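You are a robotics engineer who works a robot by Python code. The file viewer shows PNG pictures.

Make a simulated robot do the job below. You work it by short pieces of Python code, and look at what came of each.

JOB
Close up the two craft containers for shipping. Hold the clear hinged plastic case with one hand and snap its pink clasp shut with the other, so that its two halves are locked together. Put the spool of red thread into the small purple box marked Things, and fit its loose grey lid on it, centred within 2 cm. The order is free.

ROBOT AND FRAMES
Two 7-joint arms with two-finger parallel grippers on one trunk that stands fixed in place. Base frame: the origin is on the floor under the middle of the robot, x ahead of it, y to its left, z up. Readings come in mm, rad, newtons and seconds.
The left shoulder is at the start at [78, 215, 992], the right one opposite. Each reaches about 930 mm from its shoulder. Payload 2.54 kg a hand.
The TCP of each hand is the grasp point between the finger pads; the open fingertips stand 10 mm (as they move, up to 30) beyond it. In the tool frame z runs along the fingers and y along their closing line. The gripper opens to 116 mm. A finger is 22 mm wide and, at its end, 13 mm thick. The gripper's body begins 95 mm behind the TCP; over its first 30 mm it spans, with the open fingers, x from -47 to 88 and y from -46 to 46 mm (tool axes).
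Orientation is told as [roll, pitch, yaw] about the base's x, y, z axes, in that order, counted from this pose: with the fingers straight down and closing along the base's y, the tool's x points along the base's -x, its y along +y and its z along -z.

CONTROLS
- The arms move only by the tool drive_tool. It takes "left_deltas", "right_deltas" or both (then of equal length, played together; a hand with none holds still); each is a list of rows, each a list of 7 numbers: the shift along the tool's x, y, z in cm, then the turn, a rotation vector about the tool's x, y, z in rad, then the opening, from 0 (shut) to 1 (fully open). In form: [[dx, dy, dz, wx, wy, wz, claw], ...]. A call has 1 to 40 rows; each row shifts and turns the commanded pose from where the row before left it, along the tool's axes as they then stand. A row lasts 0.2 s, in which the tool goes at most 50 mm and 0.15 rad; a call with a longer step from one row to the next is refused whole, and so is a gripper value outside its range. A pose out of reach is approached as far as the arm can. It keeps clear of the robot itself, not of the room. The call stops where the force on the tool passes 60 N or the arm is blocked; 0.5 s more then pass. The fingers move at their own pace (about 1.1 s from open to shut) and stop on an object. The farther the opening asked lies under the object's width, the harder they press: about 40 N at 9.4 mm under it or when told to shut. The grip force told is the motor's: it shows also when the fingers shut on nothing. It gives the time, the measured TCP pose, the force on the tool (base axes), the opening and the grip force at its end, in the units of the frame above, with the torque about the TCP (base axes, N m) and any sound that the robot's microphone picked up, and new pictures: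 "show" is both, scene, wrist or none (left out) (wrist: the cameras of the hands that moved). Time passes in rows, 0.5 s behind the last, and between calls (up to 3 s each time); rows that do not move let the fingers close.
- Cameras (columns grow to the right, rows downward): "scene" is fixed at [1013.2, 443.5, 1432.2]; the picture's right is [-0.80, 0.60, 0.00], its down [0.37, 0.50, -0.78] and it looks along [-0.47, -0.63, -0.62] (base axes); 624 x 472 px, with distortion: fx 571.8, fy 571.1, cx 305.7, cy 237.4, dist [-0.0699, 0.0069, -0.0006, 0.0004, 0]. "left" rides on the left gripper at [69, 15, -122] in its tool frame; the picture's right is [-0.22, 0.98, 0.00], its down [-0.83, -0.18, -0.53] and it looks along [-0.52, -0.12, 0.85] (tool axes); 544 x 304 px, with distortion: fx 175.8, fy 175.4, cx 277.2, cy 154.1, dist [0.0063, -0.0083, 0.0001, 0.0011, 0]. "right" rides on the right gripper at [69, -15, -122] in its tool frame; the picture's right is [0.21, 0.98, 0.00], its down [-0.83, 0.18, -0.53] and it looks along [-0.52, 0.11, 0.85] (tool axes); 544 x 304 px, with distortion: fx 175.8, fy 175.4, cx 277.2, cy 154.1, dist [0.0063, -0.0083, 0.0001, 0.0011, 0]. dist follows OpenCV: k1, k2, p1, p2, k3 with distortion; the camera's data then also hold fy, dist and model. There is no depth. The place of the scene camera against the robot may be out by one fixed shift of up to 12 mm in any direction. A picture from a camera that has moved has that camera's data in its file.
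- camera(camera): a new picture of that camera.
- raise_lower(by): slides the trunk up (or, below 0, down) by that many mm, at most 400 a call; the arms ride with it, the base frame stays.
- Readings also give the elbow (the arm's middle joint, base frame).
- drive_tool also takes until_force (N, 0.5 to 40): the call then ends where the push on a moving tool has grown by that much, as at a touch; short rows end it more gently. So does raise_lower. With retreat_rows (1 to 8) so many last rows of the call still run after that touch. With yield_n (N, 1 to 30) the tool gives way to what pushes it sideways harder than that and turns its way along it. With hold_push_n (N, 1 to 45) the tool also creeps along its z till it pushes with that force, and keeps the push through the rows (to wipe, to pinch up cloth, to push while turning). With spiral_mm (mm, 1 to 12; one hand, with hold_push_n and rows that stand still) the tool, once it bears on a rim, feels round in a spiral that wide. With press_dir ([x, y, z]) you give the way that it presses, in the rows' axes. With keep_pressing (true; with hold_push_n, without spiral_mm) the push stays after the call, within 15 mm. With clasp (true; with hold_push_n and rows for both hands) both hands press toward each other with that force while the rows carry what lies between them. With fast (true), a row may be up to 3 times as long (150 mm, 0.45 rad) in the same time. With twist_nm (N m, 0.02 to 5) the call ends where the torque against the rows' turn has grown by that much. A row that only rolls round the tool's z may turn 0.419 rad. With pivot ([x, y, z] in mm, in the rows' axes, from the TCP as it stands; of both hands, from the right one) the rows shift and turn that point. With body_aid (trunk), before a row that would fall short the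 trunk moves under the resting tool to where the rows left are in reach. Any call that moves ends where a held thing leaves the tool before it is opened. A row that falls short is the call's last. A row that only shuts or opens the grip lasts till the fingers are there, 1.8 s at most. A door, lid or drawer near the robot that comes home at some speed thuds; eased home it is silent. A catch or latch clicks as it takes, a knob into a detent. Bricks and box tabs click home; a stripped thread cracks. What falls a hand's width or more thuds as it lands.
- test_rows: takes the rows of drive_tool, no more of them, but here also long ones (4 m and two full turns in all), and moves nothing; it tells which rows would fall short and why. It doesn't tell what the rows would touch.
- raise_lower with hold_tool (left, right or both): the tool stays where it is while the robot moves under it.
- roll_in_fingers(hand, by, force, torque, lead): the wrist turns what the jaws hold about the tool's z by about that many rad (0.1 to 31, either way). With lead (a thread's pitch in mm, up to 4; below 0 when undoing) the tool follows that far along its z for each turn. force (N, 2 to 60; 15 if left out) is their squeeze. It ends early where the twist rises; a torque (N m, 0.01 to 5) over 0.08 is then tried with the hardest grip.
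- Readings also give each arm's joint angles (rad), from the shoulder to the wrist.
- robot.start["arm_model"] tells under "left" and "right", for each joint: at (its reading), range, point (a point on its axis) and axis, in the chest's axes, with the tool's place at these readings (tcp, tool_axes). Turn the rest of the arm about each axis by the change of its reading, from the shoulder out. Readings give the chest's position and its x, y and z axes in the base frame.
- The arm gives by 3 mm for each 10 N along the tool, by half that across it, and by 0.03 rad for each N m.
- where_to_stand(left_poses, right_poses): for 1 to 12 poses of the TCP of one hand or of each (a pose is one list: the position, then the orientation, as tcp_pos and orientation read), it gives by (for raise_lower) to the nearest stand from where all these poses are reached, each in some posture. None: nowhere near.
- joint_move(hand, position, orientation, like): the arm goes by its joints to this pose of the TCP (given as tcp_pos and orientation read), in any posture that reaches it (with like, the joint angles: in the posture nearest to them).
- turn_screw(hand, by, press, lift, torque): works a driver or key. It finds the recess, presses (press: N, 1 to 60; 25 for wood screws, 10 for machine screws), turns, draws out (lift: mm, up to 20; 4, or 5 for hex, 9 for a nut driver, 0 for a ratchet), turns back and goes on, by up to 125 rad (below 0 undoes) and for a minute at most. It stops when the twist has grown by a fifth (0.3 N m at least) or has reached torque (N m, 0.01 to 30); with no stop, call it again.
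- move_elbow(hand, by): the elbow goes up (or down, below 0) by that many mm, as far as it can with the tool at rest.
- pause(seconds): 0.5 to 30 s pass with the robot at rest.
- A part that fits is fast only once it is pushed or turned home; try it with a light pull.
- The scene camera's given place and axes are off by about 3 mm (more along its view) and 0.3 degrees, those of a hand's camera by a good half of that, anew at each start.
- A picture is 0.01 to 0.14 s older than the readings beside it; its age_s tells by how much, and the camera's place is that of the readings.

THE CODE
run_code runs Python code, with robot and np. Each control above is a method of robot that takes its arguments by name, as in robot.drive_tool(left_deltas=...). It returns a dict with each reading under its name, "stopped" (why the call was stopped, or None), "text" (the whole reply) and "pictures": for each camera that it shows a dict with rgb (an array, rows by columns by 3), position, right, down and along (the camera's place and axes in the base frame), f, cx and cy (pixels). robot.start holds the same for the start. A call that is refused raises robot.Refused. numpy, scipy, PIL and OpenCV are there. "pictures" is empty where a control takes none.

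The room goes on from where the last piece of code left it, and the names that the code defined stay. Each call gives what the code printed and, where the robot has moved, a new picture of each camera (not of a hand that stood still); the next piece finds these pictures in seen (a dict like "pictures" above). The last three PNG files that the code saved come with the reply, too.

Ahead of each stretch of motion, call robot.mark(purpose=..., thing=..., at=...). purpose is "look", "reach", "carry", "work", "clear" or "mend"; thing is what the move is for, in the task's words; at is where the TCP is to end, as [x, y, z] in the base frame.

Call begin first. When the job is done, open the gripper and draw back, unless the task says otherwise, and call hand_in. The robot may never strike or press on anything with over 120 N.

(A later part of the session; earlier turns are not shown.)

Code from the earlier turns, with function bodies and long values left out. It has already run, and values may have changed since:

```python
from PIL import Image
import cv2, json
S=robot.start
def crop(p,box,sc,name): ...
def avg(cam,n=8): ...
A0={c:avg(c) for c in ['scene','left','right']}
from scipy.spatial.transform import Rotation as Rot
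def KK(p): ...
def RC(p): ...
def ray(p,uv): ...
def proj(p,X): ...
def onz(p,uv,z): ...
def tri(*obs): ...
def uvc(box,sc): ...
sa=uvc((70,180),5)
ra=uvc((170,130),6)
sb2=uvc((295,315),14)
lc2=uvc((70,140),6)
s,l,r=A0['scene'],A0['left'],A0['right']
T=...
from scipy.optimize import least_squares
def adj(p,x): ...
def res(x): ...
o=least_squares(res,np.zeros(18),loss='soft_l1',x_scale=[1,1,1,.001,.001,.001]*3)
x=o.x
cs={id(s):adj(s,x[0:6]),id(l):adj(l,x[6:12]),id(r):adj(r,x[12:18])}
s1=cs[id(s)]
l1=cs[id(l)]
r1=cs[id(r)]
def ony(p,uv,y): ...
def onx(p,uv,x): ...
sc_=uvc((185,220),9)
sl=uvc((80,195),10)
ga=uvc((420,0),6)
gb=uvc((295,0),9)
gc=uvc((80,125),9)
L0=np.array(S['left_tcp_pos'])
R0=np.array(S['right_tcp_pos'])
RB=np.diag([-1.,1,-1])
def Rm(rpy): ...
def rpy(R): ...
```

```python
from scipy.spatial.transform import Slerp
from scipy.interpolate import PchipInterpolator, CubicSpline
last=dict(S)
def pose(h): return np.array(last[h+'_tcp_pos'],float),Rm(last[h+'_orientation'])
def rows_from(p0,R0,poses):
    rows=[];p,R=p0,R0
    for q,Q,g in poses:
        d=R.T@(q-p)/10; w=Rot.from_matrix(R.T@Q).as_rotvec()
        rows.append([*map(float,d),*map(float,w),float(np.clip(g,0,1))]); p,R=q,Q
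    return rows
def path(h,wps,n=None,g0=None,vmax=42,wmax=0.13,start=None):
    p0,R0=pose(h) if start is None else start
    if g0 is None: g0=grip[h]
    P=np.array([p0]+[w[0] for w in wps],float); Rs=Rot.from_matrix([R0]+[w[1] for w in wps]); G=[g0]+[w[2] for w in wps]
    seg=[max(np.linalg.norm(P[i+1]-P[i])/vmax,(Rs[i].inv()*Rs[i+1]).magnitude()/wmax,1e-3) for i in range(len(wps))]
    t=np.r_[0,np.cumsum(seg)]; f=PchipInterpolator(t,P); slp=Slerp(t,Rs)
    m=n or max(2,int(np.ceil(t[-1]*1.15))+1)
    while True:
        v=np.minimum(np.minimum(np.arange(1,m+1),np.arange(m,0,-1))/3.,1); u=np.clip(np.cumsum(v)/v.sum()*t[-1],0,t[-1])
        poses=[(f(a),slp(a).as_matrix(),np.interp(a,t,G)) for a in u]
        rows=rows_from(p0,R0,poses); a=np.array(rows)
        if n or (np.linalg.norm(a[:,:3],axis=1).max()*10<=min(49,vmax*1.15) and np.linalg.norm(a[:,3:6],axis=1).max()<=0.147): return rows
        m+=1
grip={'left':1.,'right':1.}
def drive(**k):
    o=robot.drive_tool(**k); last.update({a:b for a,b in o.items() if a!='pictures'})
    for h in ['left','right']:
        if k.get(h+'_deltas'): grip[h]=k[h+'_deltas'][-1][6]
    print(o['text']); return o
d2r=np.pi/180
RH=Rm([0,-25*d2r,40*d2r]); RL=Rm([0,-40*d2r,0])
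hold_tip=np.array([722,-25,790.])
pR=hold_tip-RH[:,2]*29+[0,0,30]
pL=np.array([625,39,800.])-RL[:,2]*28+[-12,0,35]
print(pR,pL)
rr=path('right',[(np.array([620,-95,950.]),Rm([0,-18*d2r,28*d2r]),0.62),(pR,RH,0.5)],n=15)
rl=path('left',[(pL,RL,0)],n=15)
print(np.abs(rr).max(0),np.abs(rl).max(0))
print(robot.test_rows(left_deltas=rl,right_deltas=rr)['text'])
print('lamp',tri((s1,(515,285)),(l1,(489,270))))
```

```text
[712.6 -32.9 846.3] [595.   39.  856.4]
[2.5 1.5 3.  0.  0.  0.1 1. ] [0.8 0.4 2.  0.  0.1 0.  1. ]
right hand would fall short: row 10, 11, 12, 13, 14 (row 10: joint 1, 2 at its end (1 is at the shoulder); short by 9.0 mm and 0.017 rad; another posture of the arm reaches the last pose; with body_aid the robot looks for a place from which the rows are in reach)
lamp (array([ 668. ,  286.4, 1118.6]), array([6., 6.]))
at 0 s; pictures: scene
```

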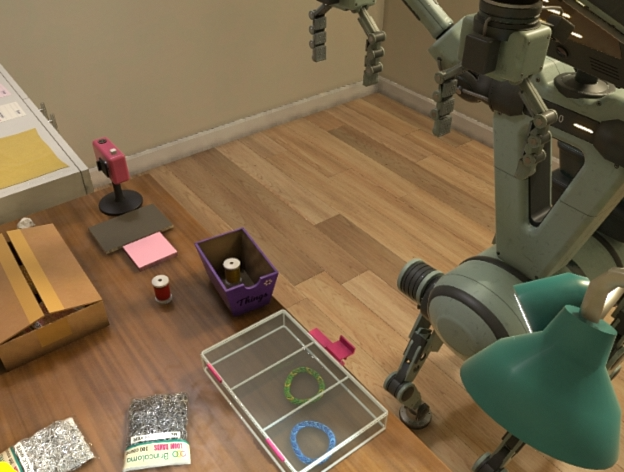

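```python
AM=S['arm_model']
def fk(h,q,chest=None):
    m=AM[h]; R=np.eye(3); t=np.zeros(3); pts=[]
    for i in range(7):
        a=np.array(m['axis'][i]);a=a/np.linalg.norm(a); c=np.array(m['point'][i]); pts.append(R@c+t)
        Ri=Rot.from_rotvec(a*(q[i]-m['at'][i])).as_matrix(); t=t+R@(c-Ri@c); R=R@Ri
    ch=np.array(last['chest position'] if chest is None else chest)
    return R@np.array(m['tcp'])+t+ch, R@np.array(m['tool_axes']).T, np.array(pts)+ch
def ik(h,p,R,q0,chest=None,w=0.5):
    rg=np.array(AM[h]['range']); q0=np.clip(q0,rg[:,0]+1e-3,rg[:,1]-1e-3)
    def f(q):
        a,B,_=fk(h,q,chest); return np.r_[a-p,300*Rot.from_matrix(B@R.T).as_rotvec(),w*(q-q0)]
    o=least_squares(f,q0,bounds=(rg[:,0],rg[:,1]),max_nfev=80); return o.x,np.linalg.norm(o.fun[:6])
np.set_printoptions(precision=2)
tg={'hold':(pR,RH),'spool':(np.array([775,-253,803.]),Rm([0,-20*d2r,0])),'inbox':(np.array([665,-170,808.]),Rm([0,-20*d2r,-8*d2r])),
'lid':(np.array([692,-470,773.]),Rm([0,-10*d2r,0])),'lidon+':(np.array([664,-255,843.]),Rm([0,-10*d2r,82.5*d2r])),'lidon-':(np.array([678,-138,843.]),Rm([0,-10*d2r,-97.5*d2r]))}
rng=np.random.default_rng(0)
for q0 in [np.array(AM['right']['at']),np.array([1.5,0.3,1.0,1.0,1.0,1.3,1.0]),np.array([2.2,0.4,-1.8,1.0,-0.8,1.3,-2.0]),np.array([1.5,0.3,-1.0,1.0,-1.0,1.3,-2.0])]:
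    print('seed',q0)
    q=q0
    for k,(p,R) in tg.items():
        q,e=ik('right',p,R,q); print(k,q,round(e,1),'elbow',fk('right',q)[2][3])
```

```text
seed [-0.42  2.35  1.03  1.73 -0.79  1.81 -2.32]
hold [-1.15  2.57  1.14  1.55 -1.31  0.87 -2.93] 56.7 elbow [ 358.25 -390.65 1108.01]
spool [-1.15  2.57  0.89  1.21 -1.25  0.95 -2.62] 26.7 elbow [ 358.68 -392.87 1103.52]
inbox [-1.11  2.57  1.    1.59 -1.5   1.11 -2.04] 0.0 elbow [ 353.4  -391.74 1117.61]
lid [-1.15  2.3   0.81  1.1  -1.17  1.13 -3.  ] 18.2 elbow [ 305.23 -467.64 1078.43]
lidon+ [-0.7   2.57  0.34  2.01 -1.78  0.43 -3.  ] 189.9 elbow [ 283.33 -400.23 1207.61]
lidon- [-1.15  2.57  1.18  1.45 -1.32  1.45 -0.65] 77.5 elbow [ 358.11 -390.38 1108.76]
seed [1.5 0.3 1.  1.  1.  1.3 1. ]
hold [ 2.07 -0.4   2.57  0.92  1.11  1.19  2.13] 59.7 elbow [ 372.35  -88.54 1133.53]
spool [ 1.97 -0.32  2.33  1.04  1.09  0.98  2.59] 0.0 elbow [ 393.67 -118.54 1109.08]
inbox [ 2.2  -0.4   2.57  1.37  0.99  0.92  2.68] 62.4 elbow [ 351.06  -88.54 1171.29]
lid [1.98 0.11 2.41 0.98 0.81 1.06 2.36] 0.0 elbow [ 401.46 -267.27 1116.05]
lidon+ [ 2.2  -0.2   2.57  1.2   0.79  1.26  1.17] 0.0 elbow [ 366.52 -157.81 1182.31]
lidon- [ 2.29 -0.4   2.57  1.91  1.77  0.75  3.  ] 259.0 elbow [ 335.23  -88.54 1193.4 ]
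seed [ 2.2  0.4 -1.8  1.  -0.8  1.3 -2. ]
hold [ 1.91  0.39 -1.93  1.29 -1.27  1.01 -3.  ] 0.0 elbow [ 392.28 -331.34 1094.36]
spool [ 1.87  0.52 -2.09  1.04 -1.32  1.08 -2.67] 0.0 elbow [ 379.9  -372.9  1074.04]
inbox [ 2.04  0.57 -2.16  1.59 -1.49  1.1  -2.04] 0.0 elbow [ 352.99 -390.09 1120.78]
lid [ 1.62  0.92 -1.63  1.04 -1.57  1.39 -3.  ] 9.7 elbow [ 305.   -481.94 1003.08]
lidon+ [ 2.33  0.62 -2.57  1.97 -1.71  0.7  -3.  ] 193.3 elbow [ 300.24 -409.01 1181.49]
lidon- [ 2.11  0.1  -2.51  1.01 -0.75  1.38 -0.92] 0.0 elbow [ 385.41 -239.66 1158.28]
seed [ 1.5  0.3 -1.   1.  -1.   1.3 -2. ]
hold [ 1.61  0.42 -1.44  1.29 -1.65  1.29 -2.96] 0.0 elbow [ 404.62 -340.72 1008.06]
spool [ 1.59  0.57 -1.51  1.04 -1.75  1.33 -2.66] 0.0 elbow [ 382.8  -387.69  999.92]
inbox [ 1.61  0.67 -1.53  1.59 -1.84  1.47 -2.08] 0.0 elbow [ 364.31 -416.7  1004.82]
lid [ 1.62  0.92 -1.63  1.04 -1.57  1.39 -3.  ] 9.7 elbow [ 305.   -481.94 1002.98]
lidon+ [ 2.33  0.62 -2.57  1.97 -1.71  0.7  -3.  ] 193.3 elbow [ 300.23 -409.03 1181.49]
lidon- [ 2.11  0.1  -2.51  1.01 -0.75  1.38 -0.92] 0.0 elbow [ 385.41 -239.66 1158.28]
at 0 s; pictures: none, as the robot has not moved
```

```python
def ik3(h,p,R,q0,j3,chest=None):
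    def f(x):
        q=np.r_[x[:2],j3,x[2:]]; a,B,_=fk(h,q,chest); return np.r_[a-p,300*Rot.from_matrix(B@R.T).as_rotvec()]
    o=least_squares(f,np.r_[q0[:2],q0[3:]]); return np.r_[o.x[:2],j3,o.x[2:]],np.linalg.norm(o.fun)
for k,(p,R) in tg.items():
    print(k); q=np.array([1.9,0.4,-2.0,1.2,-1.3,1.0,-2.5 if k!='lidon-' else -1])
    for j3 in [-2.4,-2.0,-1.6,-1.2,-0.8,-0.4]:
        q,e=ik3('right',p,R,q,j3); print('  ',q,round(e,1),fk('right',q)[2][3].round())
qa=np.array(AM['right']['at'])
for flip in [0,1]:
  for j3 in [-1.6,-1.2,-0.9]:
    q,e=ik3('right',pR,RH,np.array([1.6,0.4,-1.5,1.2,-1.6,1.2,-2.9]),j3)
    if flip: q=q*[1,1,1,1,1,-1,1]+[0,0,0,0,np.pi,0,np.pi]
    print('to',q)
    for a in np.linspace(0,1,6):
        p,R,pts=fk('right',qa+(q-qa)*a); print('    ',p.round(),R[:,2],pts[3].round())
```

```text
hold
   [ 2.15  0.23 -2.4   1.29 -0.76  0.76 -3.2 ] 0.0 [ 373. -282. 1169.]
   [ 1.95  0.38 -2.    1.29 -1.21  0.98 -3.01] 0.0 [ 390. -327. 1106.]
   [ 1.71  0.43 -1.6   1.29 -1.53  1.2  -2.96] 0.0 [ 402. -342. 1036.]
   [ 1.47  0.39 -1.2   1.29 -1.83  1.43 -2.99] 0.0 [ 408. -331.  966.]
   [ 1.25  0.26 -0.8   1.29 -2.15  1.66 -3.09] 0.0 [ 407. -291.  899.]
   [ 1.1   0.03 -0.4   1.29 -2.56  1.86 -3.29] 0.0 [ 398. -218.  849.]
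spool
   [ 1.99  0.43 -2.4   1.04 -1.03  0.95 -2.74] 0.0 [ 380. -348. 1111.]
   [ 1.83  0.53 -2.    1.04 -1.39  1.12 -2.66] 0.0 [ 380. -378. 1063.]
   [ 1.64  0.57 -1.6   1.04 -1.69  1.29 -2.66] 0.0 [ 382. -388. 1012.]
   [ 1.44  0.54 -1.2   1.04 -1.97  1.46 -2.7 ] 0.0 [ 385. -380.  960.]
   [ 1.27  0.45 -0.8   1.04 -2.29  1.61 -2.8 ] 0.0 [ 389. -354.  911.]
   [ 1.15  0.28 -0.4   1.04 -2.66  1.74 -2.96] 0.0 [ 394. -306.  872.]
inbox
   [ 2.19  0.46 -2.4   1.59 -1.3   0.92 -2.08] 0.0 [ 346. -358. 1166.]
   [ 1.94  0.62 -2.    1.59 -1.59  1.19 -2.04] 0.0 [ 357. -403. 1092.]
   [ 1.66  0.67 -1.6   1.59 -1.8   1.43 -2.07] 0.0 [ 363. -417. 1018.]
   [ 1.38  0.63 -1.2   1.59 -2.02  1.65 -2.14] 0.0 [ 368. -407.  945.]
   [ 1.13  0.49 -0.8   1.59 -2.31  1.87 -2.29] 0.0 [ 369. -367.  869.]
   [ 0.93  0.22 -0.4   1.59 -2.74  2.06 -2.59] 0.0 [ 364. -285.  803.]
lid
   [ 1.98  0.79 -2.4   0.98 -1.02  1.14 -3.14] 0.0 [ 320. -453. 1080.]
   [ 1.8   0.87 -2.    0.98 -1.32  1.28 -3.08] 0.0 [ 313. -471. 1040.]
   [ 1.61  0.9  -1.6   0.98 -1.57  1.41 -3.06] 0.0 [ 311. -477. 1000.]
   [ 1.41  0.88 -1.2   0.98 -1.81  1.54 -3.08] 0.0 [ 314. -473.  961.]
   [ 1.23  0.8  -0.8   0.98 -2.07  1.67 -3.13] 0.0 [ 321. -457.  921.]
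   [ 1.11  0.67 -0.4   0.98 -2.41  1.81 -3.23] 0.0 [ 336. -426.  883.]
lidon+
   [ 2.14  0.57 -2.4   1.2  -0.78  1.26 -4.28] 0.0 [ 340. -394. 1142.]
   [ 1.95  0.69 -2.    1.2  -1.09  1.42 -4.16] 0.0 [ 343. -423. 1088.]
   [ 1.73  0.73 -1.6   1.2  -1.35  1.58 -4.1 ] 0.0 [ 350. -432. 1035.]
   [ 1.51  0.7  -1.2   1.2  -1.6   1.76 -4.08] 0.0 [ 358. -425.  981.]
   [ 1.31  0.59 -0.8   1.2  -1.88  1.95 -4.11] 0.0 [ 369. -400.  929.]
   [ 1.17  0.41 -0.4   1.2  -2.27  2.14 -4.23] 0.0 [ 383. -349.  882.]
lidon-
   [ 2.07  0.15 -2.4   1.01 -0.87  1.42 -0.88] 0.0 [ 390. -254. 1147.]
   [ 1.91  0.27 -2.    1.01 -1.24  1.6  -0.78] 0.0 [ 403. -290. 1098.]
   [ 1.72  0.31 -1.6   1.02 -1.58  1.79 -0.75] 0.0 [ 413. -303. 1042.]
   [ 1.53  0.28 -1.2   1.02 -1.93  1.98 -0.79] 0.0 [ 419. -293.  985.]
   [ 1.36  0.17 -0.8   1.02 -2.35  2.15 -0.91] 0.0 [ 420. -261.  933.]
   [ 1.24 -0.   -0.4   1.01 -2.87  2.26 -1.14] 0.0 [ 415. -206.  896.]
to [ 1.71  0.43 -1.6   1.29 -1.53  1.2  -2.96]
     [ 426. -224. 1083.] [ 0.  0. -1.] [ 193. -453. 1223.]
     [ 450. -411. 1066.] [ 0.25  0.24 -0.94] [  95. -535. 1135.]
     [ 491. -482.  947.] [ 0.36  0.46 -0.81] [  95. -565. 1003.]
     [ 590. -380.  840.] [ 0.3   0.61 -0.73] [ 193. -537.  915.]
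     [ 672. -184.  816.] [ 0.2   0.57 -0.8 ] [ 324. -457.  929.]
     [713. -33. 846.] [ 0.32  0.27 -0.91] [ 402. -342. 1036.]
to [ 1.47  0.39 -1.2   1.29 -1.83  1.43 -2.99]
     [ 426. -224. 1083.] [ 0.  0. -1.] [ 193. -453. 1223.]
     [ 449. -417. 1069.] [ 0.25  0.19 -0.95] [ 101. -536. 1133.]
     [ 480. -505.  951.] [ 0.35  0.37 -0.86] [  96. -565.  999.]
     [ 574. -426.  831.] [ 0.3   0.51 -0.8 ] [ 184. -536.  898.]
     [ 670. -233.  801.] [ 0.22  0.5  -0.84] [ 313. -452.  886.]
     [713. -33. 846.] [ 0.32  0.27 -0.91] [ 408. -331.  966.]
to [ 1.3   0.3  -0.9   1.29 -2.06  1.6  -3.06]
     [ 426. -224. 1083.] [ 0.  0. -1.] [ 193. -453. 1223.]
     [ 448. -423. 1071.] [ 0.25  0.15 -0.96] [ 104. -538. 1127.]
     [ 473. -521.  949.] [ 0.34  0.31 -0.89] [  99. -565.  988.]
     [ 562. -454.  820.] [ 0.3   0.45 -0.84] [ 183. -529.  877.]
     [ 666. -261.  785.] [ 0.22  0.46 -0.86] [ 310. -436.  850.]
     [713. -33. 846.] [ 0.32  0.27 -0.91] [ 408. -304.  915.]
to [ 1.71  0.43 -1.6   1.29  1.61 -1.2   0.18]
     [ 426. -224. 1083.] [ 0.  0. -1.] [ 193. -453. 1223.]
     [ 483. -278. 1181.] [ 0.39  0.8  -0.45] [  95. -535. 1135.]
     [ 576. -461. 1236.] [0.72 0.55 0.42] [  95. -565. 1003.]
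     [ 742. -501. 1083.] [0.95 0.1  0.3 ] [ 193. -537.  915.]
     [ 831. -237.  922.] [ 0.87  0.35 -0.35] [ 324. -457.  929.]
     [712. -33. 846.] [ 0.32  0.27 -0.91] [ 402. -342. 1036.]
to [ 1.47  0.39 -1.2   1.29  1.31 -1.43  0.15]
     [ 426. -224. 1083.] [ 0.  0. -1.] [ 193. -453. 1223.]
     [ 495. -275. 1190.] [ 0.44  0.79 -0.44] [ 101. -536. 1133.]
     [ 579. -478. 1254.] [0.77 0.48 0.43] [  96. -565.  999.]
     [ 727. -562. 1087.] [ 0.96 -0.07  0.29] [ 184. -536.  898.]
     [ 831. -308.  906.] [ 0.9   0.18 -0.39] [ 313. -452.  886.]
     [712. -33. 846.] [ 0.32  0.27 -0.91] [ 408. -331.  966.]
to [ 1.3   0.3  -0.9   1.29  1.08 -1.6   0.09]
     [ 426. -224. 1083.] [ 0.  0. -1.] [ 193. -453. 1223.]
     [ 502. -277. 1199.] [ 0.48  0.78 -0.41] [ 104. -538. 1127.]
     [ 578. -498. 1266.] [0.79 0.41 0.46] [  99. -565.  988.]
     [ 712. -607. 1082.] [ 0.94 -0.2   0.28] [ 183. -529.  877.]
     [ 826. -354.  887.] [ 0.9   0.06 -0.43] [ 310. -436.  850.]
     [712. -33. 846.] [ 0.32  0.27 -0.91] [ 408. -304.  915.]
at 0 s; pictures: none, as the robot has not moved
```

```python
def segd(p,a,b):
    t=np.clip((p-a)@(b-a)/((b-a)@(b-a)),0,1); return np.linalg.norm(p-a-t*(b-a))
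pa=fk('right',qa)[0]
for pe,tl in [((700,-255,960),20),((720,-300,980),25),((680,-350,1000),25),((680,-400,1000),25),((650,-400,1080),25)]:
  pe=np.array(pe,float)
  for flip in [0,1]:
    out=[]
    for j3 in [-2.4,-2.0,-1.6,-1.2]:
        q,e=ik3('right',pe,Rm([0,-tl*d2r,0]),np.array([1.8,0.4,-1.5,1.0,-1.6,1.2,-2.7]),j3)
        if flip: q=q*[1,1,1,1,1,-1,1]+[0,0,0,0,np.pi,0,np.pi]
        ps=np.array([fk('right',qa+(q-qa)*a)[0] for a in np.linspace(0,1,21)])
        out.append((round(e),round(max(segd(p,pa,pe) for p in ps)),round(ps[:,2].min())))
    print(pe,flip,out)
rg=np.array(AM['right']['range'])
def best(p,R,dz):
    ch=np.array(S['chest position'])+[0,0,dz]; q=np.array([-1,2.4,1.0,1.2,-1.3,1.2,-2.3]);b=None
    for j3 in np.arange(0.6,2.2,0.2):
        q,e=ik3('right',p,R,q,j3,ch); m=np.minimum(q-rg[:,0],rg[:,1]-q).min()-e
        if b is None or m>b[0]: b=(round(m,2),q.copy())
    return b
for dz in [-80,-160]:
    print('dz',dz)
    for n,p,R in [('spool30',[772,-253,803],Rm([0,-30*d2r,0])),('lid10',[692,-470,773],Rm([0,-10*d2r,0])),('lid20',[688,-470,773],Rm([0,-20*d2r,0])),('lidon-',*tg['lidon-']),('hold',[690,-55,815],Rm([0,-35*d2r,30*d2r]))]:
        print(n,best(np.array(p,float),R,dz))
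```

```text
[ 700. -255.  960.] 0 [(0, 241, 870), (0, 267, 881), (0, 288, 886), (0, 306, 886)]
[ 700. -255.  960.] 1 [(0, 331, 932), (0, 380, 951), (0, 420, 955), (0, 459, 956)]
[ 720. -300.  980.] 0 [(0, 241, 871), (0, 266, 885), (0, 286, 895), (0, 304, 899)]
[ 720. -300.  980.] 1 [(0, 320, 950), (0, 369, 970), (0, 410, 975), (0, 449, 977)]
[ 680. -350. 1000.] 0 [(0, 221, 899), (0, 243, 913), (0, 259, 924), (0, 271, 930)]
[ 680. -350. 1000.] 1 [(0, 306, 982), (0, 351, 994), (0, 389, 999), (0, 420, 1000)]
[ 680. -400. 1000.] 0 [(0, 211, 893), (0, 232, 911), (0, 246, 924), (0, 257, 933)]
[ 680. -400. 1000.] 1 [(0, 302, 976), (0, 346, 992), (0, 386, 997), (0, 417, 999)]
[ 650. -400. 1080.] 0 [(0, 215, 936), (0, 232, 954), (0, 247, 967), (0, 258, 976)]
[ 650. -400. 1080.] 1 [(0, 275, 1041), (0, 323, 1060), (0, 365, 1068), (0, 400, 1071)]
dz -80
spool30 (np.float64(0.02), array([-1.09,  2.54,  1.  ,  1.23, -1.39,  1.  , -2.54]))
lid10 (np.float64(-0.09), array([-1.24,  2.29,  1.2 ,  0.93, -1.34,  1.44, -3.1 ]))
lid20 (np.float64(0.0), array([-1.08,  2.17,  1.  ,  1.19, -1.31,  1.18, -3.  ]))
lidon- (np.float64(-0.32), array([-1.32,  2.88,  1.6 ,  0.91, -1.57,  1.91, -0.81]))
hold (np.float64(-0.02), array([-1.12,  2.59,  1.2 ,  1.58, -1.49,  0.9 , -2.61]))
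dz -160
spool30 (np.float64(0.01), array([-1.08,  2.55,  1.2 ,  1.13, -1.43,  1.2 , -2.62]))
lid10 (np.float64(-0.14), array([-1.29,  2.34,  1.6 ,  0.8 , -1.59,  1.7 , -3.14]))
lid20 (np.float64(-0.03), array([-1.18,  2.18,  1.4 ,  1.1 , -1.49,  1.46, -3.02]))
lidon- (np.float64(-0.41), array([-1.2 ,  2.98,  1.6 ,  0.69, -1.55,  2.02, -0.93]))
hold (np.float64(-0.03), array([-1.12,  2.59,  1.4 ,  1.49, -1.45,  1.12, -2.69]))
at 0 s; pictures: none, as the robot has not moved
```

```python
pe=np.array([705,-262,955.]); Re=Rm([0,-22*d2r,0])
q,e=ik3('right',pe,Re,np.array([1.8,0.4,-1.5,1.0,-1.6,1.2,-2.7]),-1.8)
qf=q*[1,1,1,1,1,-1,1]+[0,0,0,0,np.pi,0,np.pi]; print(qf,e)
robot.mark(purpose='reach',thing='spool of red thread',at=pe.tolist())
try:
    o=robot.joint_move(hand='right',position=pe.tolist(),orientation=[0,-22*d2r,0],like=qf.tolist()); last.update(o); print(o['text'])
except robot.Refused as ex: print('refused',ex)
```

```text
[ 2.03  0.72 -1.8   1.31  1.67 -1.41  0.58] 4.856593610047078e-13
time: 5.9
left_tcp_pos: [471.7, 91.9, 1091.7]
left_orientation: [0.001, -0.001, 0.0]
left_wrist_force: [-0.5, -0.1, -0.1]
left_moment: [-0.02, 0.04, 0.01]
left_grip_width: 116.2
left_grasp_force: 0.1
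left_joint angles: [2.161, 0.494, -1.408, 1.501, -1.035, 2.012, -1.967]
left_elbow: [342.0, 367.0, 1170.4]
right_tcp_pos: [705.8, -261.9, 955.3]
right_orientation: [0.005, -0.384, -0.005]
right_wrist_force: [0.4, 0.9, -0.2]
right_moment: [0.0, 0.0, 0.0]
right_grip_width: 116.2
right_grasp_force: 0.1
right_joint angles: [1.981, 0.728, -1.712, 1.318, 1.621, -1.45, 0.59]
right_elbow: [332.0, -433.4, 1099.8]
trunk travel left (down, up): [-229.0, 60.0]
chest position: [47.6, -0.3, 992.5]
chest axes: [[1.0, 0.0, 0.0001], [0.0, 1.0, 0.0], [-0.0001, 0.0, 1.0]]
at 6 s; pictures: scene, right
```

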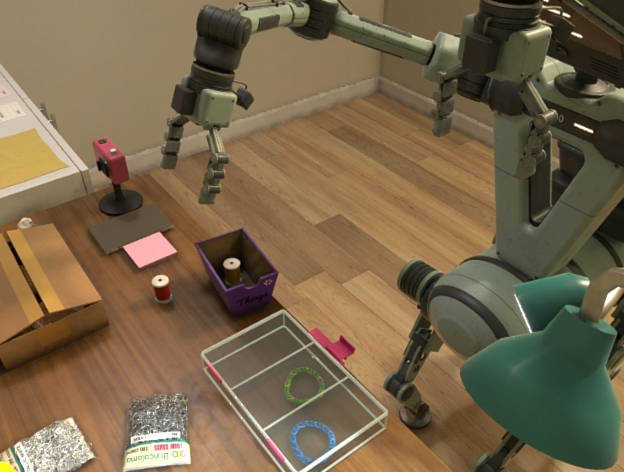

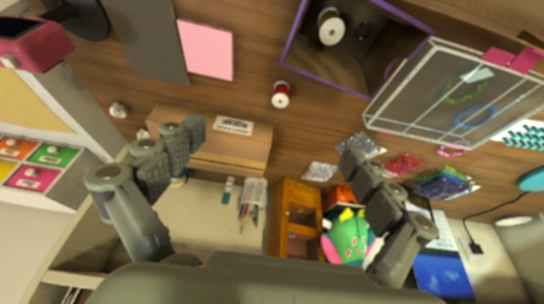

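```python
A1={c:avg(c) for c in ['scene','right']}; pose1=pose('right')
def gam(p,g=0.6): return 255*(np.asarray(p['rgb'])/255.)**g
crop(gam(A1['right']),(260,0,440,130),7,'a.png')
crop(gam(A1['right'],.8),(0,0,250,100),5,'b.png')
crop(A1['scene'],(145,70,265,215),7,'c.png')
```

```text
at 6 s; pictures: a.png, b.png, c.png
```

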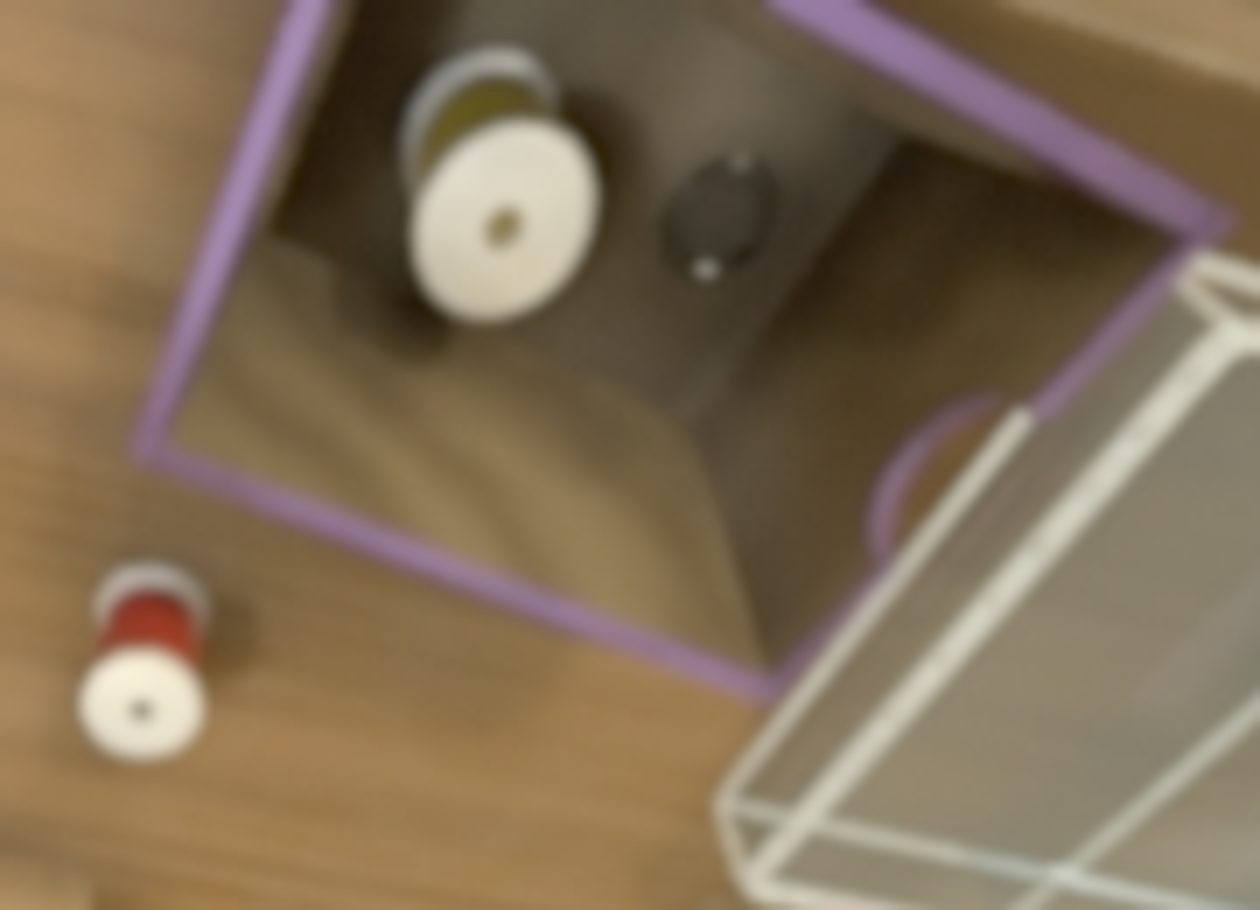

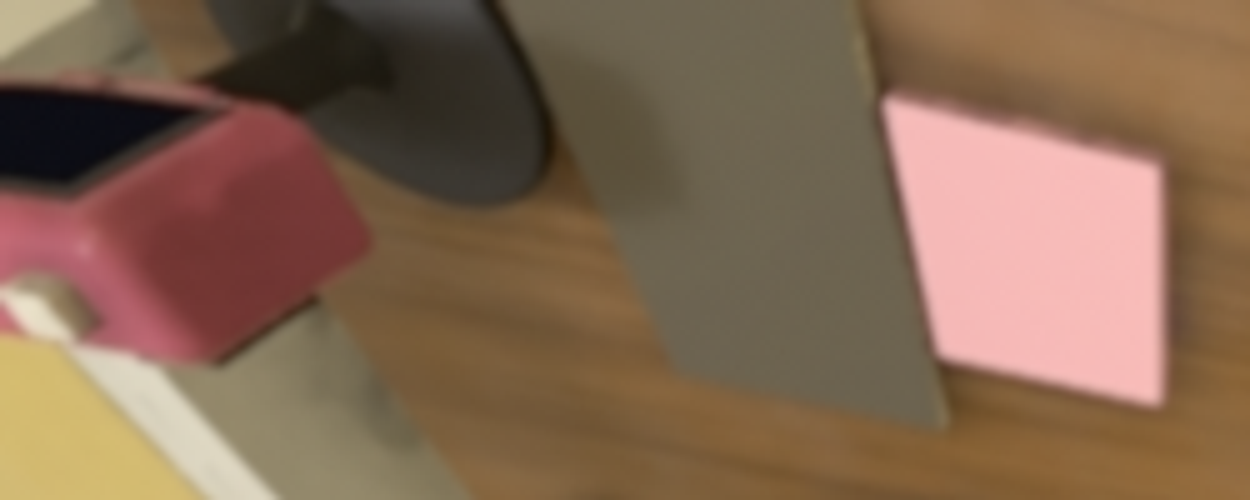

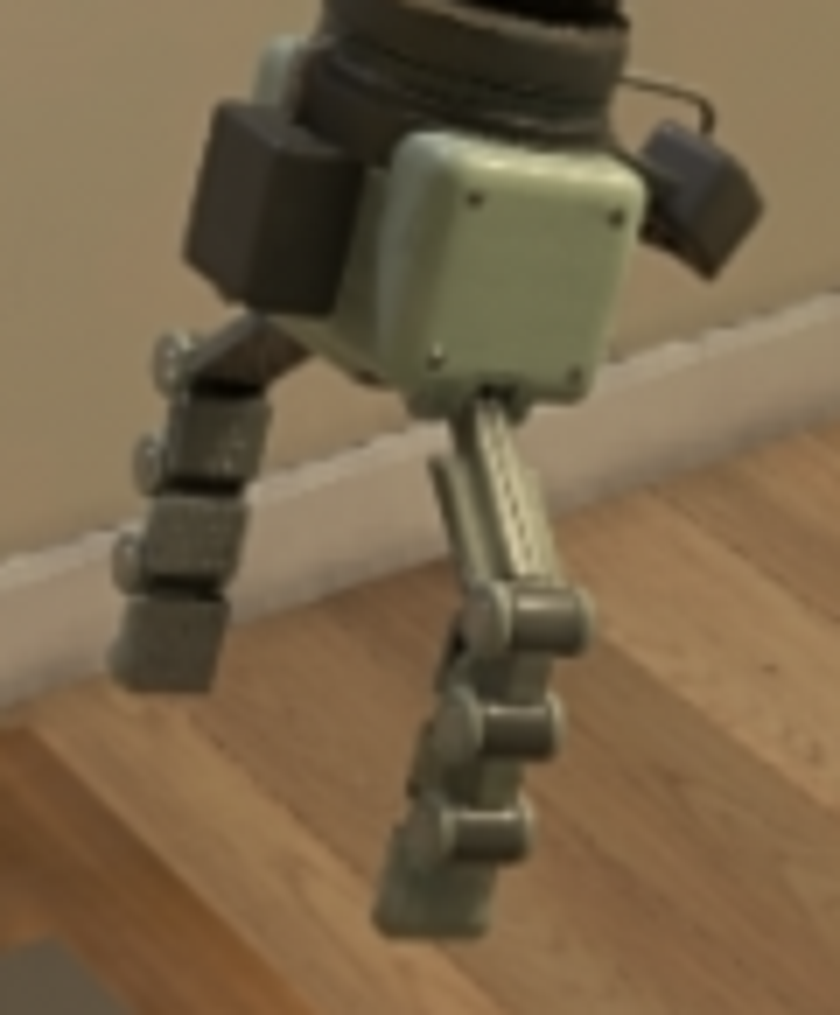

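```python
r2=A1['right']; qa_=uvc((260,0),7); qb_=uvc((0,0),5); qc_=uvc((145,70),7)
T['spool top']=[(s,sa(452,501)),(r,ra(446,384)),(r2,qa_(141,710))]
T['gold top'].append((r2,qa_(503,227)))
T['box FR']=[(s,sc_(86,209)),(r,ra(420,312)),(r2,qa_(132,462))]
T['box FL']=[(s,sc_(370,645)),(r,ra(692,380)),(l,lc2(910,294)),(r2,qa_(775,706))]
T['box NL']=[(s,sc_(839,470)),(r,ra(760,247)),(r2,qa_(1240,215))]
T['case top far right'].append((r2,qa_(755,888)))
T['case top near right'].append((r2,qa_(1235,330)))
T['pad NR']=[(s,sl(793,362)),(r,ra(150,184)),(r2,qb_(882,95))]
T['pad NL']=[(s,sl(973,568)),(r,ra(305,210)),(r2,qb_(1163,165))]
T['pad FL']=[(s,sl(597,733)),(r,ra(297,326)),(r2,qb_(1165,408))]
T['pad FR']=[(s,sl(427,517)),(r,ra(152,304)),(r2,qb_(936,357))]
T['lid FL']=[(s,sl(262,575)),(r,ra(150,337)),(r2,qb_(946,431))]
T['lid FR']=[(s,sl(86,338)),(r2,qb_(672,372))]
T['lid NR']=[(s,sl(728,88)),(l,lc2(291,260))]
T['lid NL']=[(s,sl(935,298)),(l,lc2(428,237))]
T.pop('div1 near')
fam={id(s):0,id(l):1,id(r):2,id(r2):2}
def adjc(p,x):
    R=RC(p).T; return adj(p,np.r_[R@x[:3],R@x[3:6]])
def cal(p,i,x=None):
    x=XC if x is None else x
    return adjc(p,x[6*i:6*i+6])
# knuckles seen by the scene camera (tool-frame places unknown but shared)
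pl0=(L0,Rm(S['left_orientation'])); pr0=(R0,Rm(S['right_orientation']))
KN=[(pl0,-1,0,ga(107,465)),(pl0,-1,2,ga(80,685)),(pl0,1,0,ga(712,730)),(pl0,1,2,ga(645,965)),(pr0,-1,0,gb(143,132)),(pr0,-1,2,gb(143,402)),(pr0,1,0,gb(680,343)),(pr0,1,2,gb(660,640)),(pose1,-1,0,qc_(166,365)),(pose1,-1,2,qc_(124,563)),(pose1,1,0,qc_(480,618)),(pose1,1,2,qc_(422,832))]
def res(x):
    out=[]
    for k,v in T.items():
        obs=[(cal(p,fam[id(p)],x),uv) for p,uv in v]; X,_=tri(*obs)
        for p,uv in obs:
            o,d=ray(p,uv); e=(X-o)-d*((X-o)@d); out+=list(e/0.8)
    sc=cal(s,0,x)
    for (p,R),sg,i,uv in KN:
        X=p+R@np.array([-13.5,sg*x[18],x[19]+24.5*i]); o,d=ray(sc,uv); out+=list(((X-o)-d*((X-o)@d))/1.5)
    out+=list(x[0:3]/7)+list(x[3:6]/0.004)+list(x[6:9]/1.5)+list(x[9:12]/0.003)+list(x[12:15]/1.5)+list(x[15:18]/0.003)
    return np.array(out)
o=least_squares(res,np.r_[np.zeros(18),71,-68],loss='soft_l1',x_scale=[1,1,1,.001,.001,.001]*3+[1,1]); XC=o.x
print(XC[:18].reshape(3,6)*[1,1,1,1000,1000,1000],XC[18:])
PT={}
for k,v in T.items():
    PT[k],e=tri(*[(cal(p,fam[id(p)]),uv) for p,uv in v]); print(k,PT[k],e)
s1=cal(s,0); r2c=cal(r2,2)
for z in [754,762,772]:
    print('dark',z,[onz(r2c,qa_(*q),z) for q in [(718,218),(660,235),(778,195),(735,155),(700,280)]])
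print('floor',[onz(r2c,qa_(*q),753) for q in [(272,232),(692,425),(905,138)]])
print('flange',[onz(r2c,qa_(*q),793) for q in [(79,705),(205,705),(142,646),(142,760)]])
print('bottom flange',[onz(r2c,qa_(*q),752) for q in [(94,610),(210,610),(152,561)]])
crop(gam(A1['right'],.5)*1.3,(345,15,380,48),24,'a.png')
crop(np.clip(gam(A1['scene'],.5)*1.3,0,255),(215,250,275,305),15,'b.png')
```

```text
[[11.02 -1.22 -4.51 -0.94 -1.21  8.01]
 [ 0.51  0.4  -0.51 -0.24  1.64 -2.87]
 [-0.21 -0.78 -0.99 -9.12  2.44 -1.73]] [ 71.64 -69.69]
case top near right [659.52 -78.42 789.14] [0.79 0.87 0.11 0.43]
case top far right [804.71 -77.17 790.14] [0.34 0.91 0.67 0.85]
case top near left [658.72 157.76 790.18] [0.82 0.82]
case bot near left [658.8  158.63 754.29] [0. 0.]
case bot near right [659.17 -78.09 754.73] [0.33 1.33 1.12]
div2 near [660.5   81.65 790.07] [0.86 0.86]
spool top [ 786.08 -253.69  796.39] [0.33 0.36 0.32]
gold top [ 670.38 -215.66  800.11] [0.06 0.15 0.15]
box NR [ 620.03 -256.52  827.11] [0.23 0.28 0.19]
box FR [ 709.34 -269.71  827.6 ] [0.65 0.48 0.83]
box FL [ 726.79 -133.63  828.22] [0.57 1.96 1.57 1.03]
box NL [ 636.82 -122.27  827.39] [0.35 0.61 0.75]
pad NR [ 713.96 -419.9   761.84] [1.52 1.07 1.  ]
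pad FR [ 791.38 -419.18  764.2 ] [1.13 1.66 0.86]
pad FL [ 791.13 -340.86  764.5 ] [0.61 1.17 0.72]
pad NL [ 714.11 -342.07  761.6 ] [1.62 1.37 0.51]
lid NR [ 684.66 -514.7   762.13] [0.76 0.76]
lid NL [ 683.7  -421.41  764.64] [0.58 0.58]
lid FL [ 822.26 -423.25  761.55] [0.13 0.26 0.17]
clasp tip R [625.06  24.63 799.28] [1.73 1.73]
clasp tip L [625.57  56.1  800.09] [0.95 0.95]
tab R [641.47 -16.73 791.53] [0.21 1.14 1.24]
lid FR [ 822.51 -519.79  759.68] [1. 1.]
dark 754 [array([ 673.82, -163.8 ,  754.  ]), array([ 679.04, -173.14,  754.  ]), array([ 667.71, -154.93,  754.  ]), array([ 663.64, -166.7 ,  754.  ]), array([ 684.6 , -160.98,  754.  ])]
dark 762 [array([ 671.66, -166.94,  762.  ]), array([ 676.74, -176.02,  762.  ]), array([ 665.72, -158.31,  762.  ]), array([ 661.76, -169.76,  762.  ]), array([ 682.14, -164.2 ,  762.  ])]
dark 772 [array([ 668.96, -170.86,  772.  ]), array([ 673.86, -179.62,  772.  ]), array([ 663.23, -162.54,  772.  ]), array([ 659.42, -173.58,  772.  ]), array([ 679.07, -168.22,  772.  ])]
floor [array([ 696.29, -248.72,  753.  ]), array([ 711.76, -145.83,  753.  ]), array([ 654.36, -137.43,  753.  ])]
flange [array([ 790.99, -268.84,  793.  ]), array([ 783.12, -238.8 ,  793.  ]), array([ 770.73, -257.26,  793.  ]), array([ 803.69, -250.17,  793.  ])]
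bottom flange [array([ 791.75, -268.69,  752.  ]), array([ 784.16, -238.78,  752.  ]), array([ 774.21, -256.73,  752.  ])]
at 6 s; pictures: a.png, b.png
```

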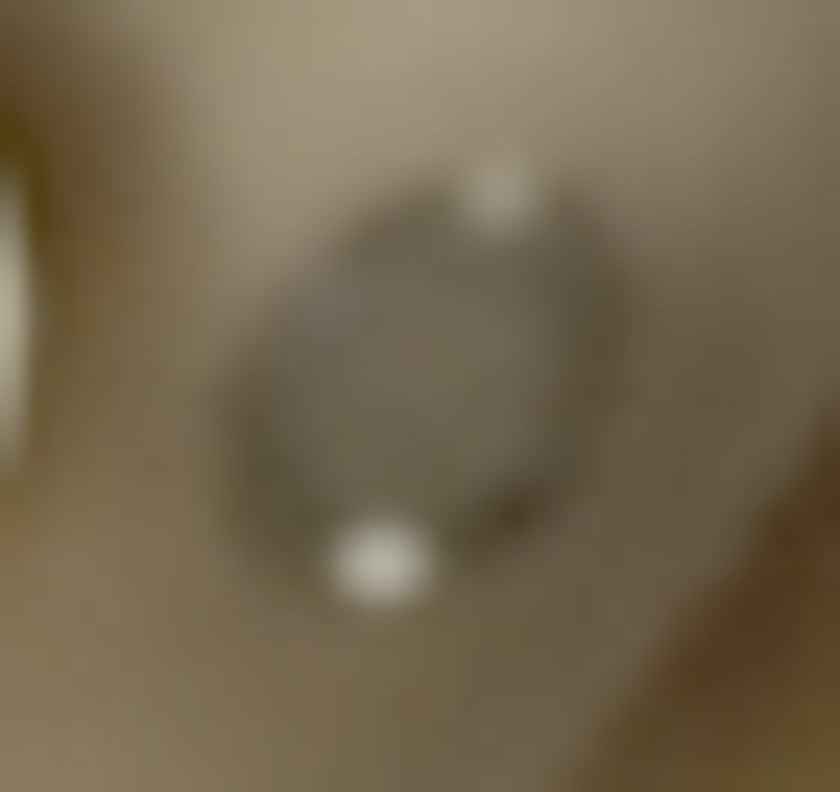

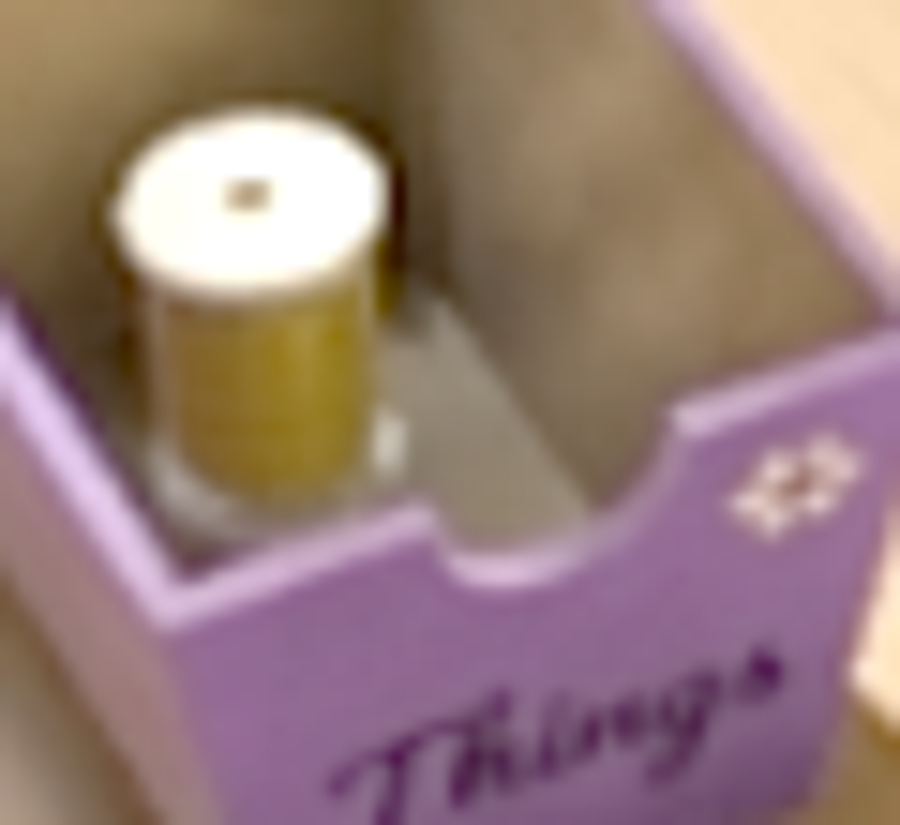

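```python
BC=np.mean([PT[k] for k in ['box NR','box FR','box FL','box NL']],0)
bu=(PT['box NL']-PT['box NR']+PT['box FL']-PT['box FR']); bv=(PT['box FR']-PT['box NR']+PT['box FL']-PT['box NL'])
print(BC,np.degrees(np.arctan2(bu[1],bu[0])),np.degrees(np.arctan2(bv[1],bv[0])),np.linalg.norm(bu)/2,np.linalg.norm(bv)/2)
ba=-7.6*d2r; bv=np.array([np.cos(ba),np.sin(ba),0]); bu=np.array([-np.sin(ba),np.cos(ba),0])
def fpts(w):
    P=[]
    for sg in [-1,1]:
        for x in np.linspace(-11,11,7):
            for y in [0,4,8,13]:
                for z in [0,-5,-10,-20]: P.append([x,sg*(w/2+y),z])
        for zc in [-29,-53.5]:
            for x in [-13.5,0,13.5]:
                for a in np.linspace(0,2*np.pi,12,endpoint=False): P.append([x,sg*(w/2+13.6+7.5*np.cos(a)),zc+7.5*np.sin(a)])
    return np.array(P)
FP=fpts(35); G=PT['gold top']
def clear(u,v,yaw,tl,zt=792):
    X=FP@Rm([0,-tl*d2r,yaw*d2r]).T+np.r_[(BC+u*bu+v*bv)[:2],zt]
    d=X-BC; h=np.clip((X[:,2]-755)/72.5,0,1); up=np.maximum(X[:,2]-827.5,0)
    cw=np.minimum(52+13*h-np.abs(d@bu),29+13.3*h-np.abs(d@bv)); cw=np.where(up>0,np.hypot(np.maximum(cw,0),up),cw)
    cg=np.hypot(*(X-G)[:,:2].T)-15; ug=np.maximum(X[:,2]-G[2],0); cg=np.where(ug>0,np.hypot(np.maximum(cg,0),ug),cg)
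    return min(cw.min(),cg.min(),np.hypot(u+20.4,v)-30)
for yaw in [-97,-80,-65,-50,-40,-30,-20,-8,5,15,25,35,50,65,82]:
    print(yaw,max((round(clear(u,v,yaw,20),1),u,v) for u in range(12,34) for v in range(-10,11)))
```

```text
[ 673.25 -195.53  827.58] 82.77993449021619 -7.797759980636039 136.24684537003003 90.47512331652985
-97 (np.float64(1.1), 33, 0)
-80 (np.float64(-0.1), 29, 4)
-65 (np.float64(0.2), 22, 5)
-50 (np.float64(-0.8), 19, 2)
-40 (np.float64(-2.0), 20, -2)
-30 (np.float64(-2.8), 21, -7)
-20 (np.float64(-1.9), 22, 10)
-8 (np.float64(-1.1), 25, 10)
5 (np.float64(0.5), 25, -8)
15 (np.float64(0.8), 26, 10)
25 (np.float64(2.9), 25, 8)
35 (np.float64(2.2), 27, 6)
50 (np.float64(0.2), 33, 5)
65 (np.float64(-0.1), 33, 4)
82 (np.float64(1.2), 33, 0)
at 6 s; pictures: none, as the robot has not moved
```

```python
SP=np.array([786.5,-253.7,796.])
RS=Rm([0,-20*d2r,12*d2r])
pg=SP+[0,0,-10]-RS[:,2]*28
pre=pg-RS[:,2]*35
rows=path('right',[(pre,RS,0.42)])
t=robot.test_rows(right_deltas=rows+rows_from(pre,RS,[(pg,RS,.42)])); print(t['text'],len(rows))
if 'short' not in t['text']:
    robot.mark(purpose='reach',thing='spool of red thread',at=pg.tolist())
    drive(right_deltas=rows)
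```

```text
every row is in reach 5
time: 7.3
left_tcp_pos: [471.6, 91.9, 1091.9]
left_orientation: [0.001, -0.001, 0.0]
left_wrist_force: [-0.3, -0.1, 0.6]
left_moment: [0.01, 0.0, 0.0]
left_grip_width: 116.2
left_grasp_force: 0.0
left_joint angles: [2.162, 0.494, -1.408, 1.501, -1.035, 2.014, -1.967]
left_elbow: [342.0, 367.0, 1170.4]
right_tcp_pos: [763.2, -259.2, 846.0]
right_orientation: [-0.003, -0.344, 0.21]
right_wrist_force: [-0.7, -0.9, 0.0]
right_moment: [-0.01, -0.02, 0.03]
right_grip_width: 48.2
right_grasp_force: 0.0
right_joint angles: [1.766, 0.614, -1.717, 1.063, 1.641, -1.285, 0.241]
right_elbow: [367.5, -400.9, 1049.5]
right joints allow a turn about the tool's z of: [2.793, -3.142]
trunk travel left (down, up): [-229.0, 60.0]
chest position: [47.5, -0.3, 992.1]
chest axes: [[1.0, 0.0, 0.0001], [0.0, 1.0, 0.0001], [-0.0001, -0.0001, 1.0]]
at 7 s; pictures: scene, right
```

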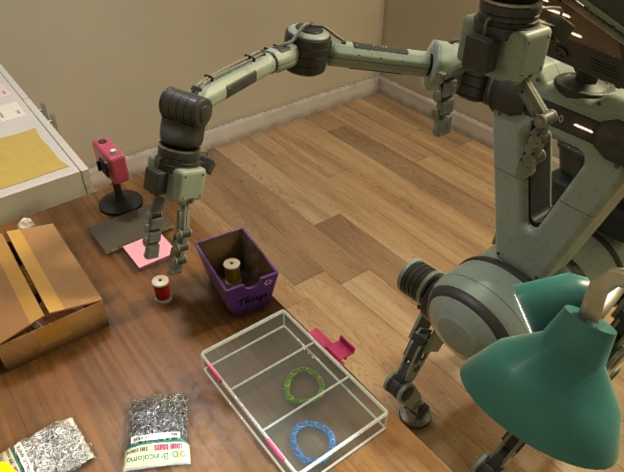

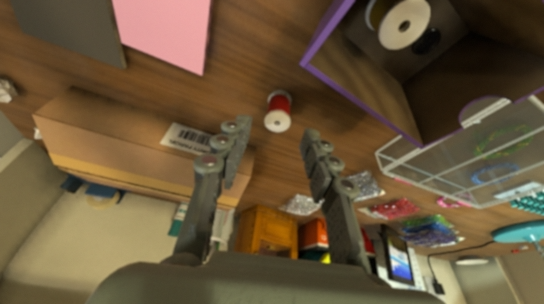

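```python
A2={c:avg(c) for c in ['scene','right']}; pose2=pose('right'); r3=A2['right']; r3c=cal(r3,2)
def overlay(p,box,sc,name,pts=(),lines=(),g=0.8):
    im=Image.fromarray(np.clip(gam(p,g),0,255).astype(np.uint8)).crop(box); im=np.array(im.resize((im.width*sc,im.height*sc),Image.BICUBIC))
    f=lambda X:np.round((proj(p,X)+.5-box[:2])*sc).astype(np.int32)
    for X in pts: cv2.circle(im,tuple(map(int,f(X)[0])),3,(0,255,255),-1)
    for Ls in lines: cv2.polylines(im,[f(Ls)],True,(0,255,0),1)
    Image.fromarray(im).save(name)
def tips(ps,w,e):
    p,R=ps; return [np.array([[x,sg*(w/2+y),e] for x,y in [(-11,0),(11,0),(11,11),(-11,11)]])@R.T+p for sg in (-1,1)]
def knk(ps,w,e,sx):
    p,R=ps; return [p+R@np.array([sx*13.5,sg*(w/2+13.6),e-79.7+24.5*i]) for sg in (-1,1) for i in range(3)]
overlay(r3c,(180,80,370,210),6,'a.png',[SP]+knk(pose2,48.2,28,1),tips(pose2,48.2,28))
overlay(cal(A2['scene'],0),(130,190,210,310),8,'b.png',[SP]+knk(pose2,48.2,28,-1),tips(pose2,48.2,28))
overlay(r3c,(340,0,480,90),8,'c.png',[onz(r2c,qa_(718,218),z) for z in (755,765,775)]+[G],g=.5)
```

```text
at 7 s; pictures: a.png, b.png, c.png
```

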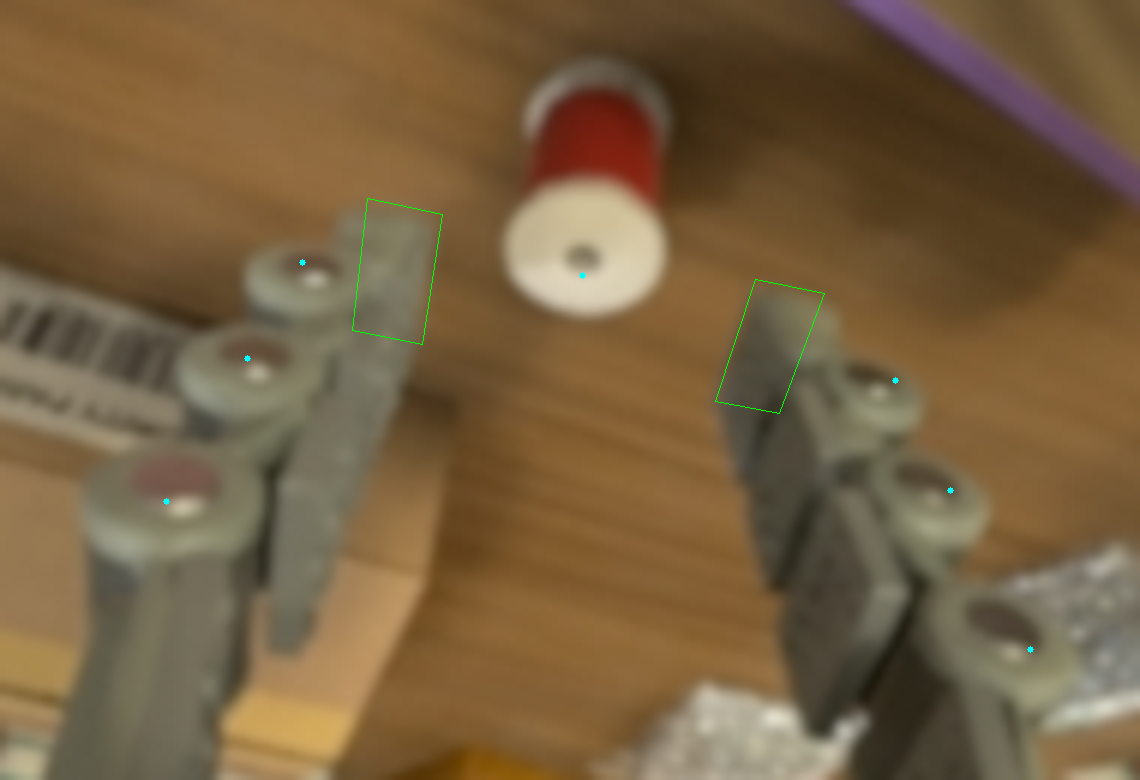

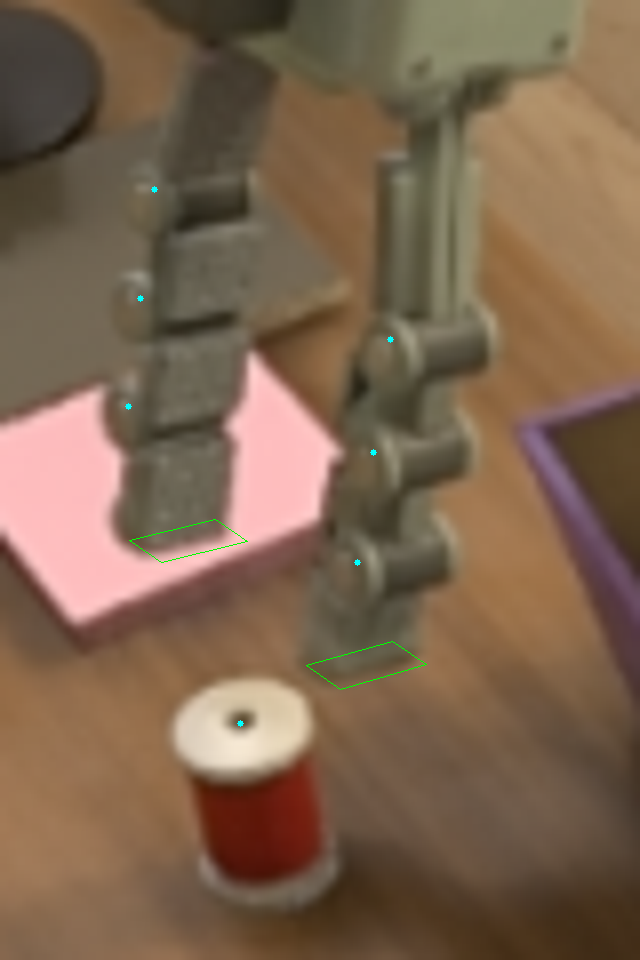

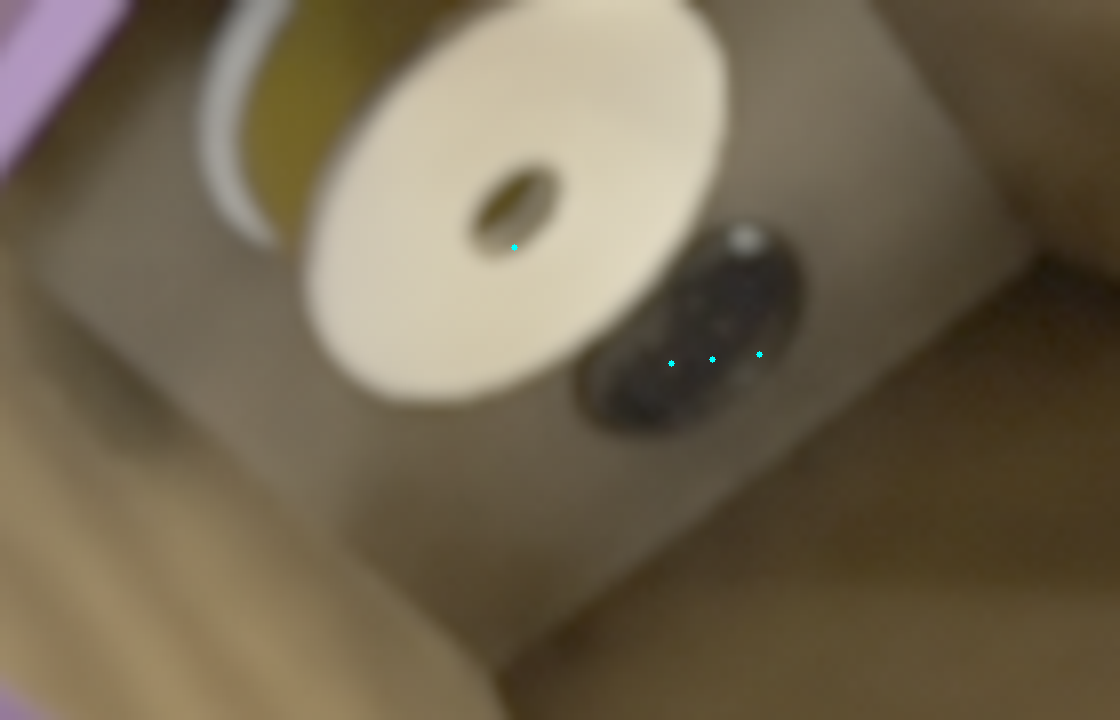

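```python
ta=uvc((180,80),6); tb=uvc((130,190),8); tc=uvc((340,0),8)
T['spool top'].append((r3,ta(582,259))); T['gold top'].append((r3,tc(516,209)))
T['coin']=[(r2,qa_(718,218)),(r3,tc(690,328))]
fam[id(r3)]=2
overlay(r3c,(90,0,330,90),5,'a.png',[PT[k] for k in ['pad FL','pad FR','lid FL','box FR']])
overlay(r3c,(360,100,460,190),9,'b.png',[PT[k] for k in ['box FL','case top far right']])
overlay(r3c,(0,0,100,70),8,'c.png',[PT[k] for k in ['lid FR']])
```

```text
at 7 s; pictures: a.png, b.png, c.png
```

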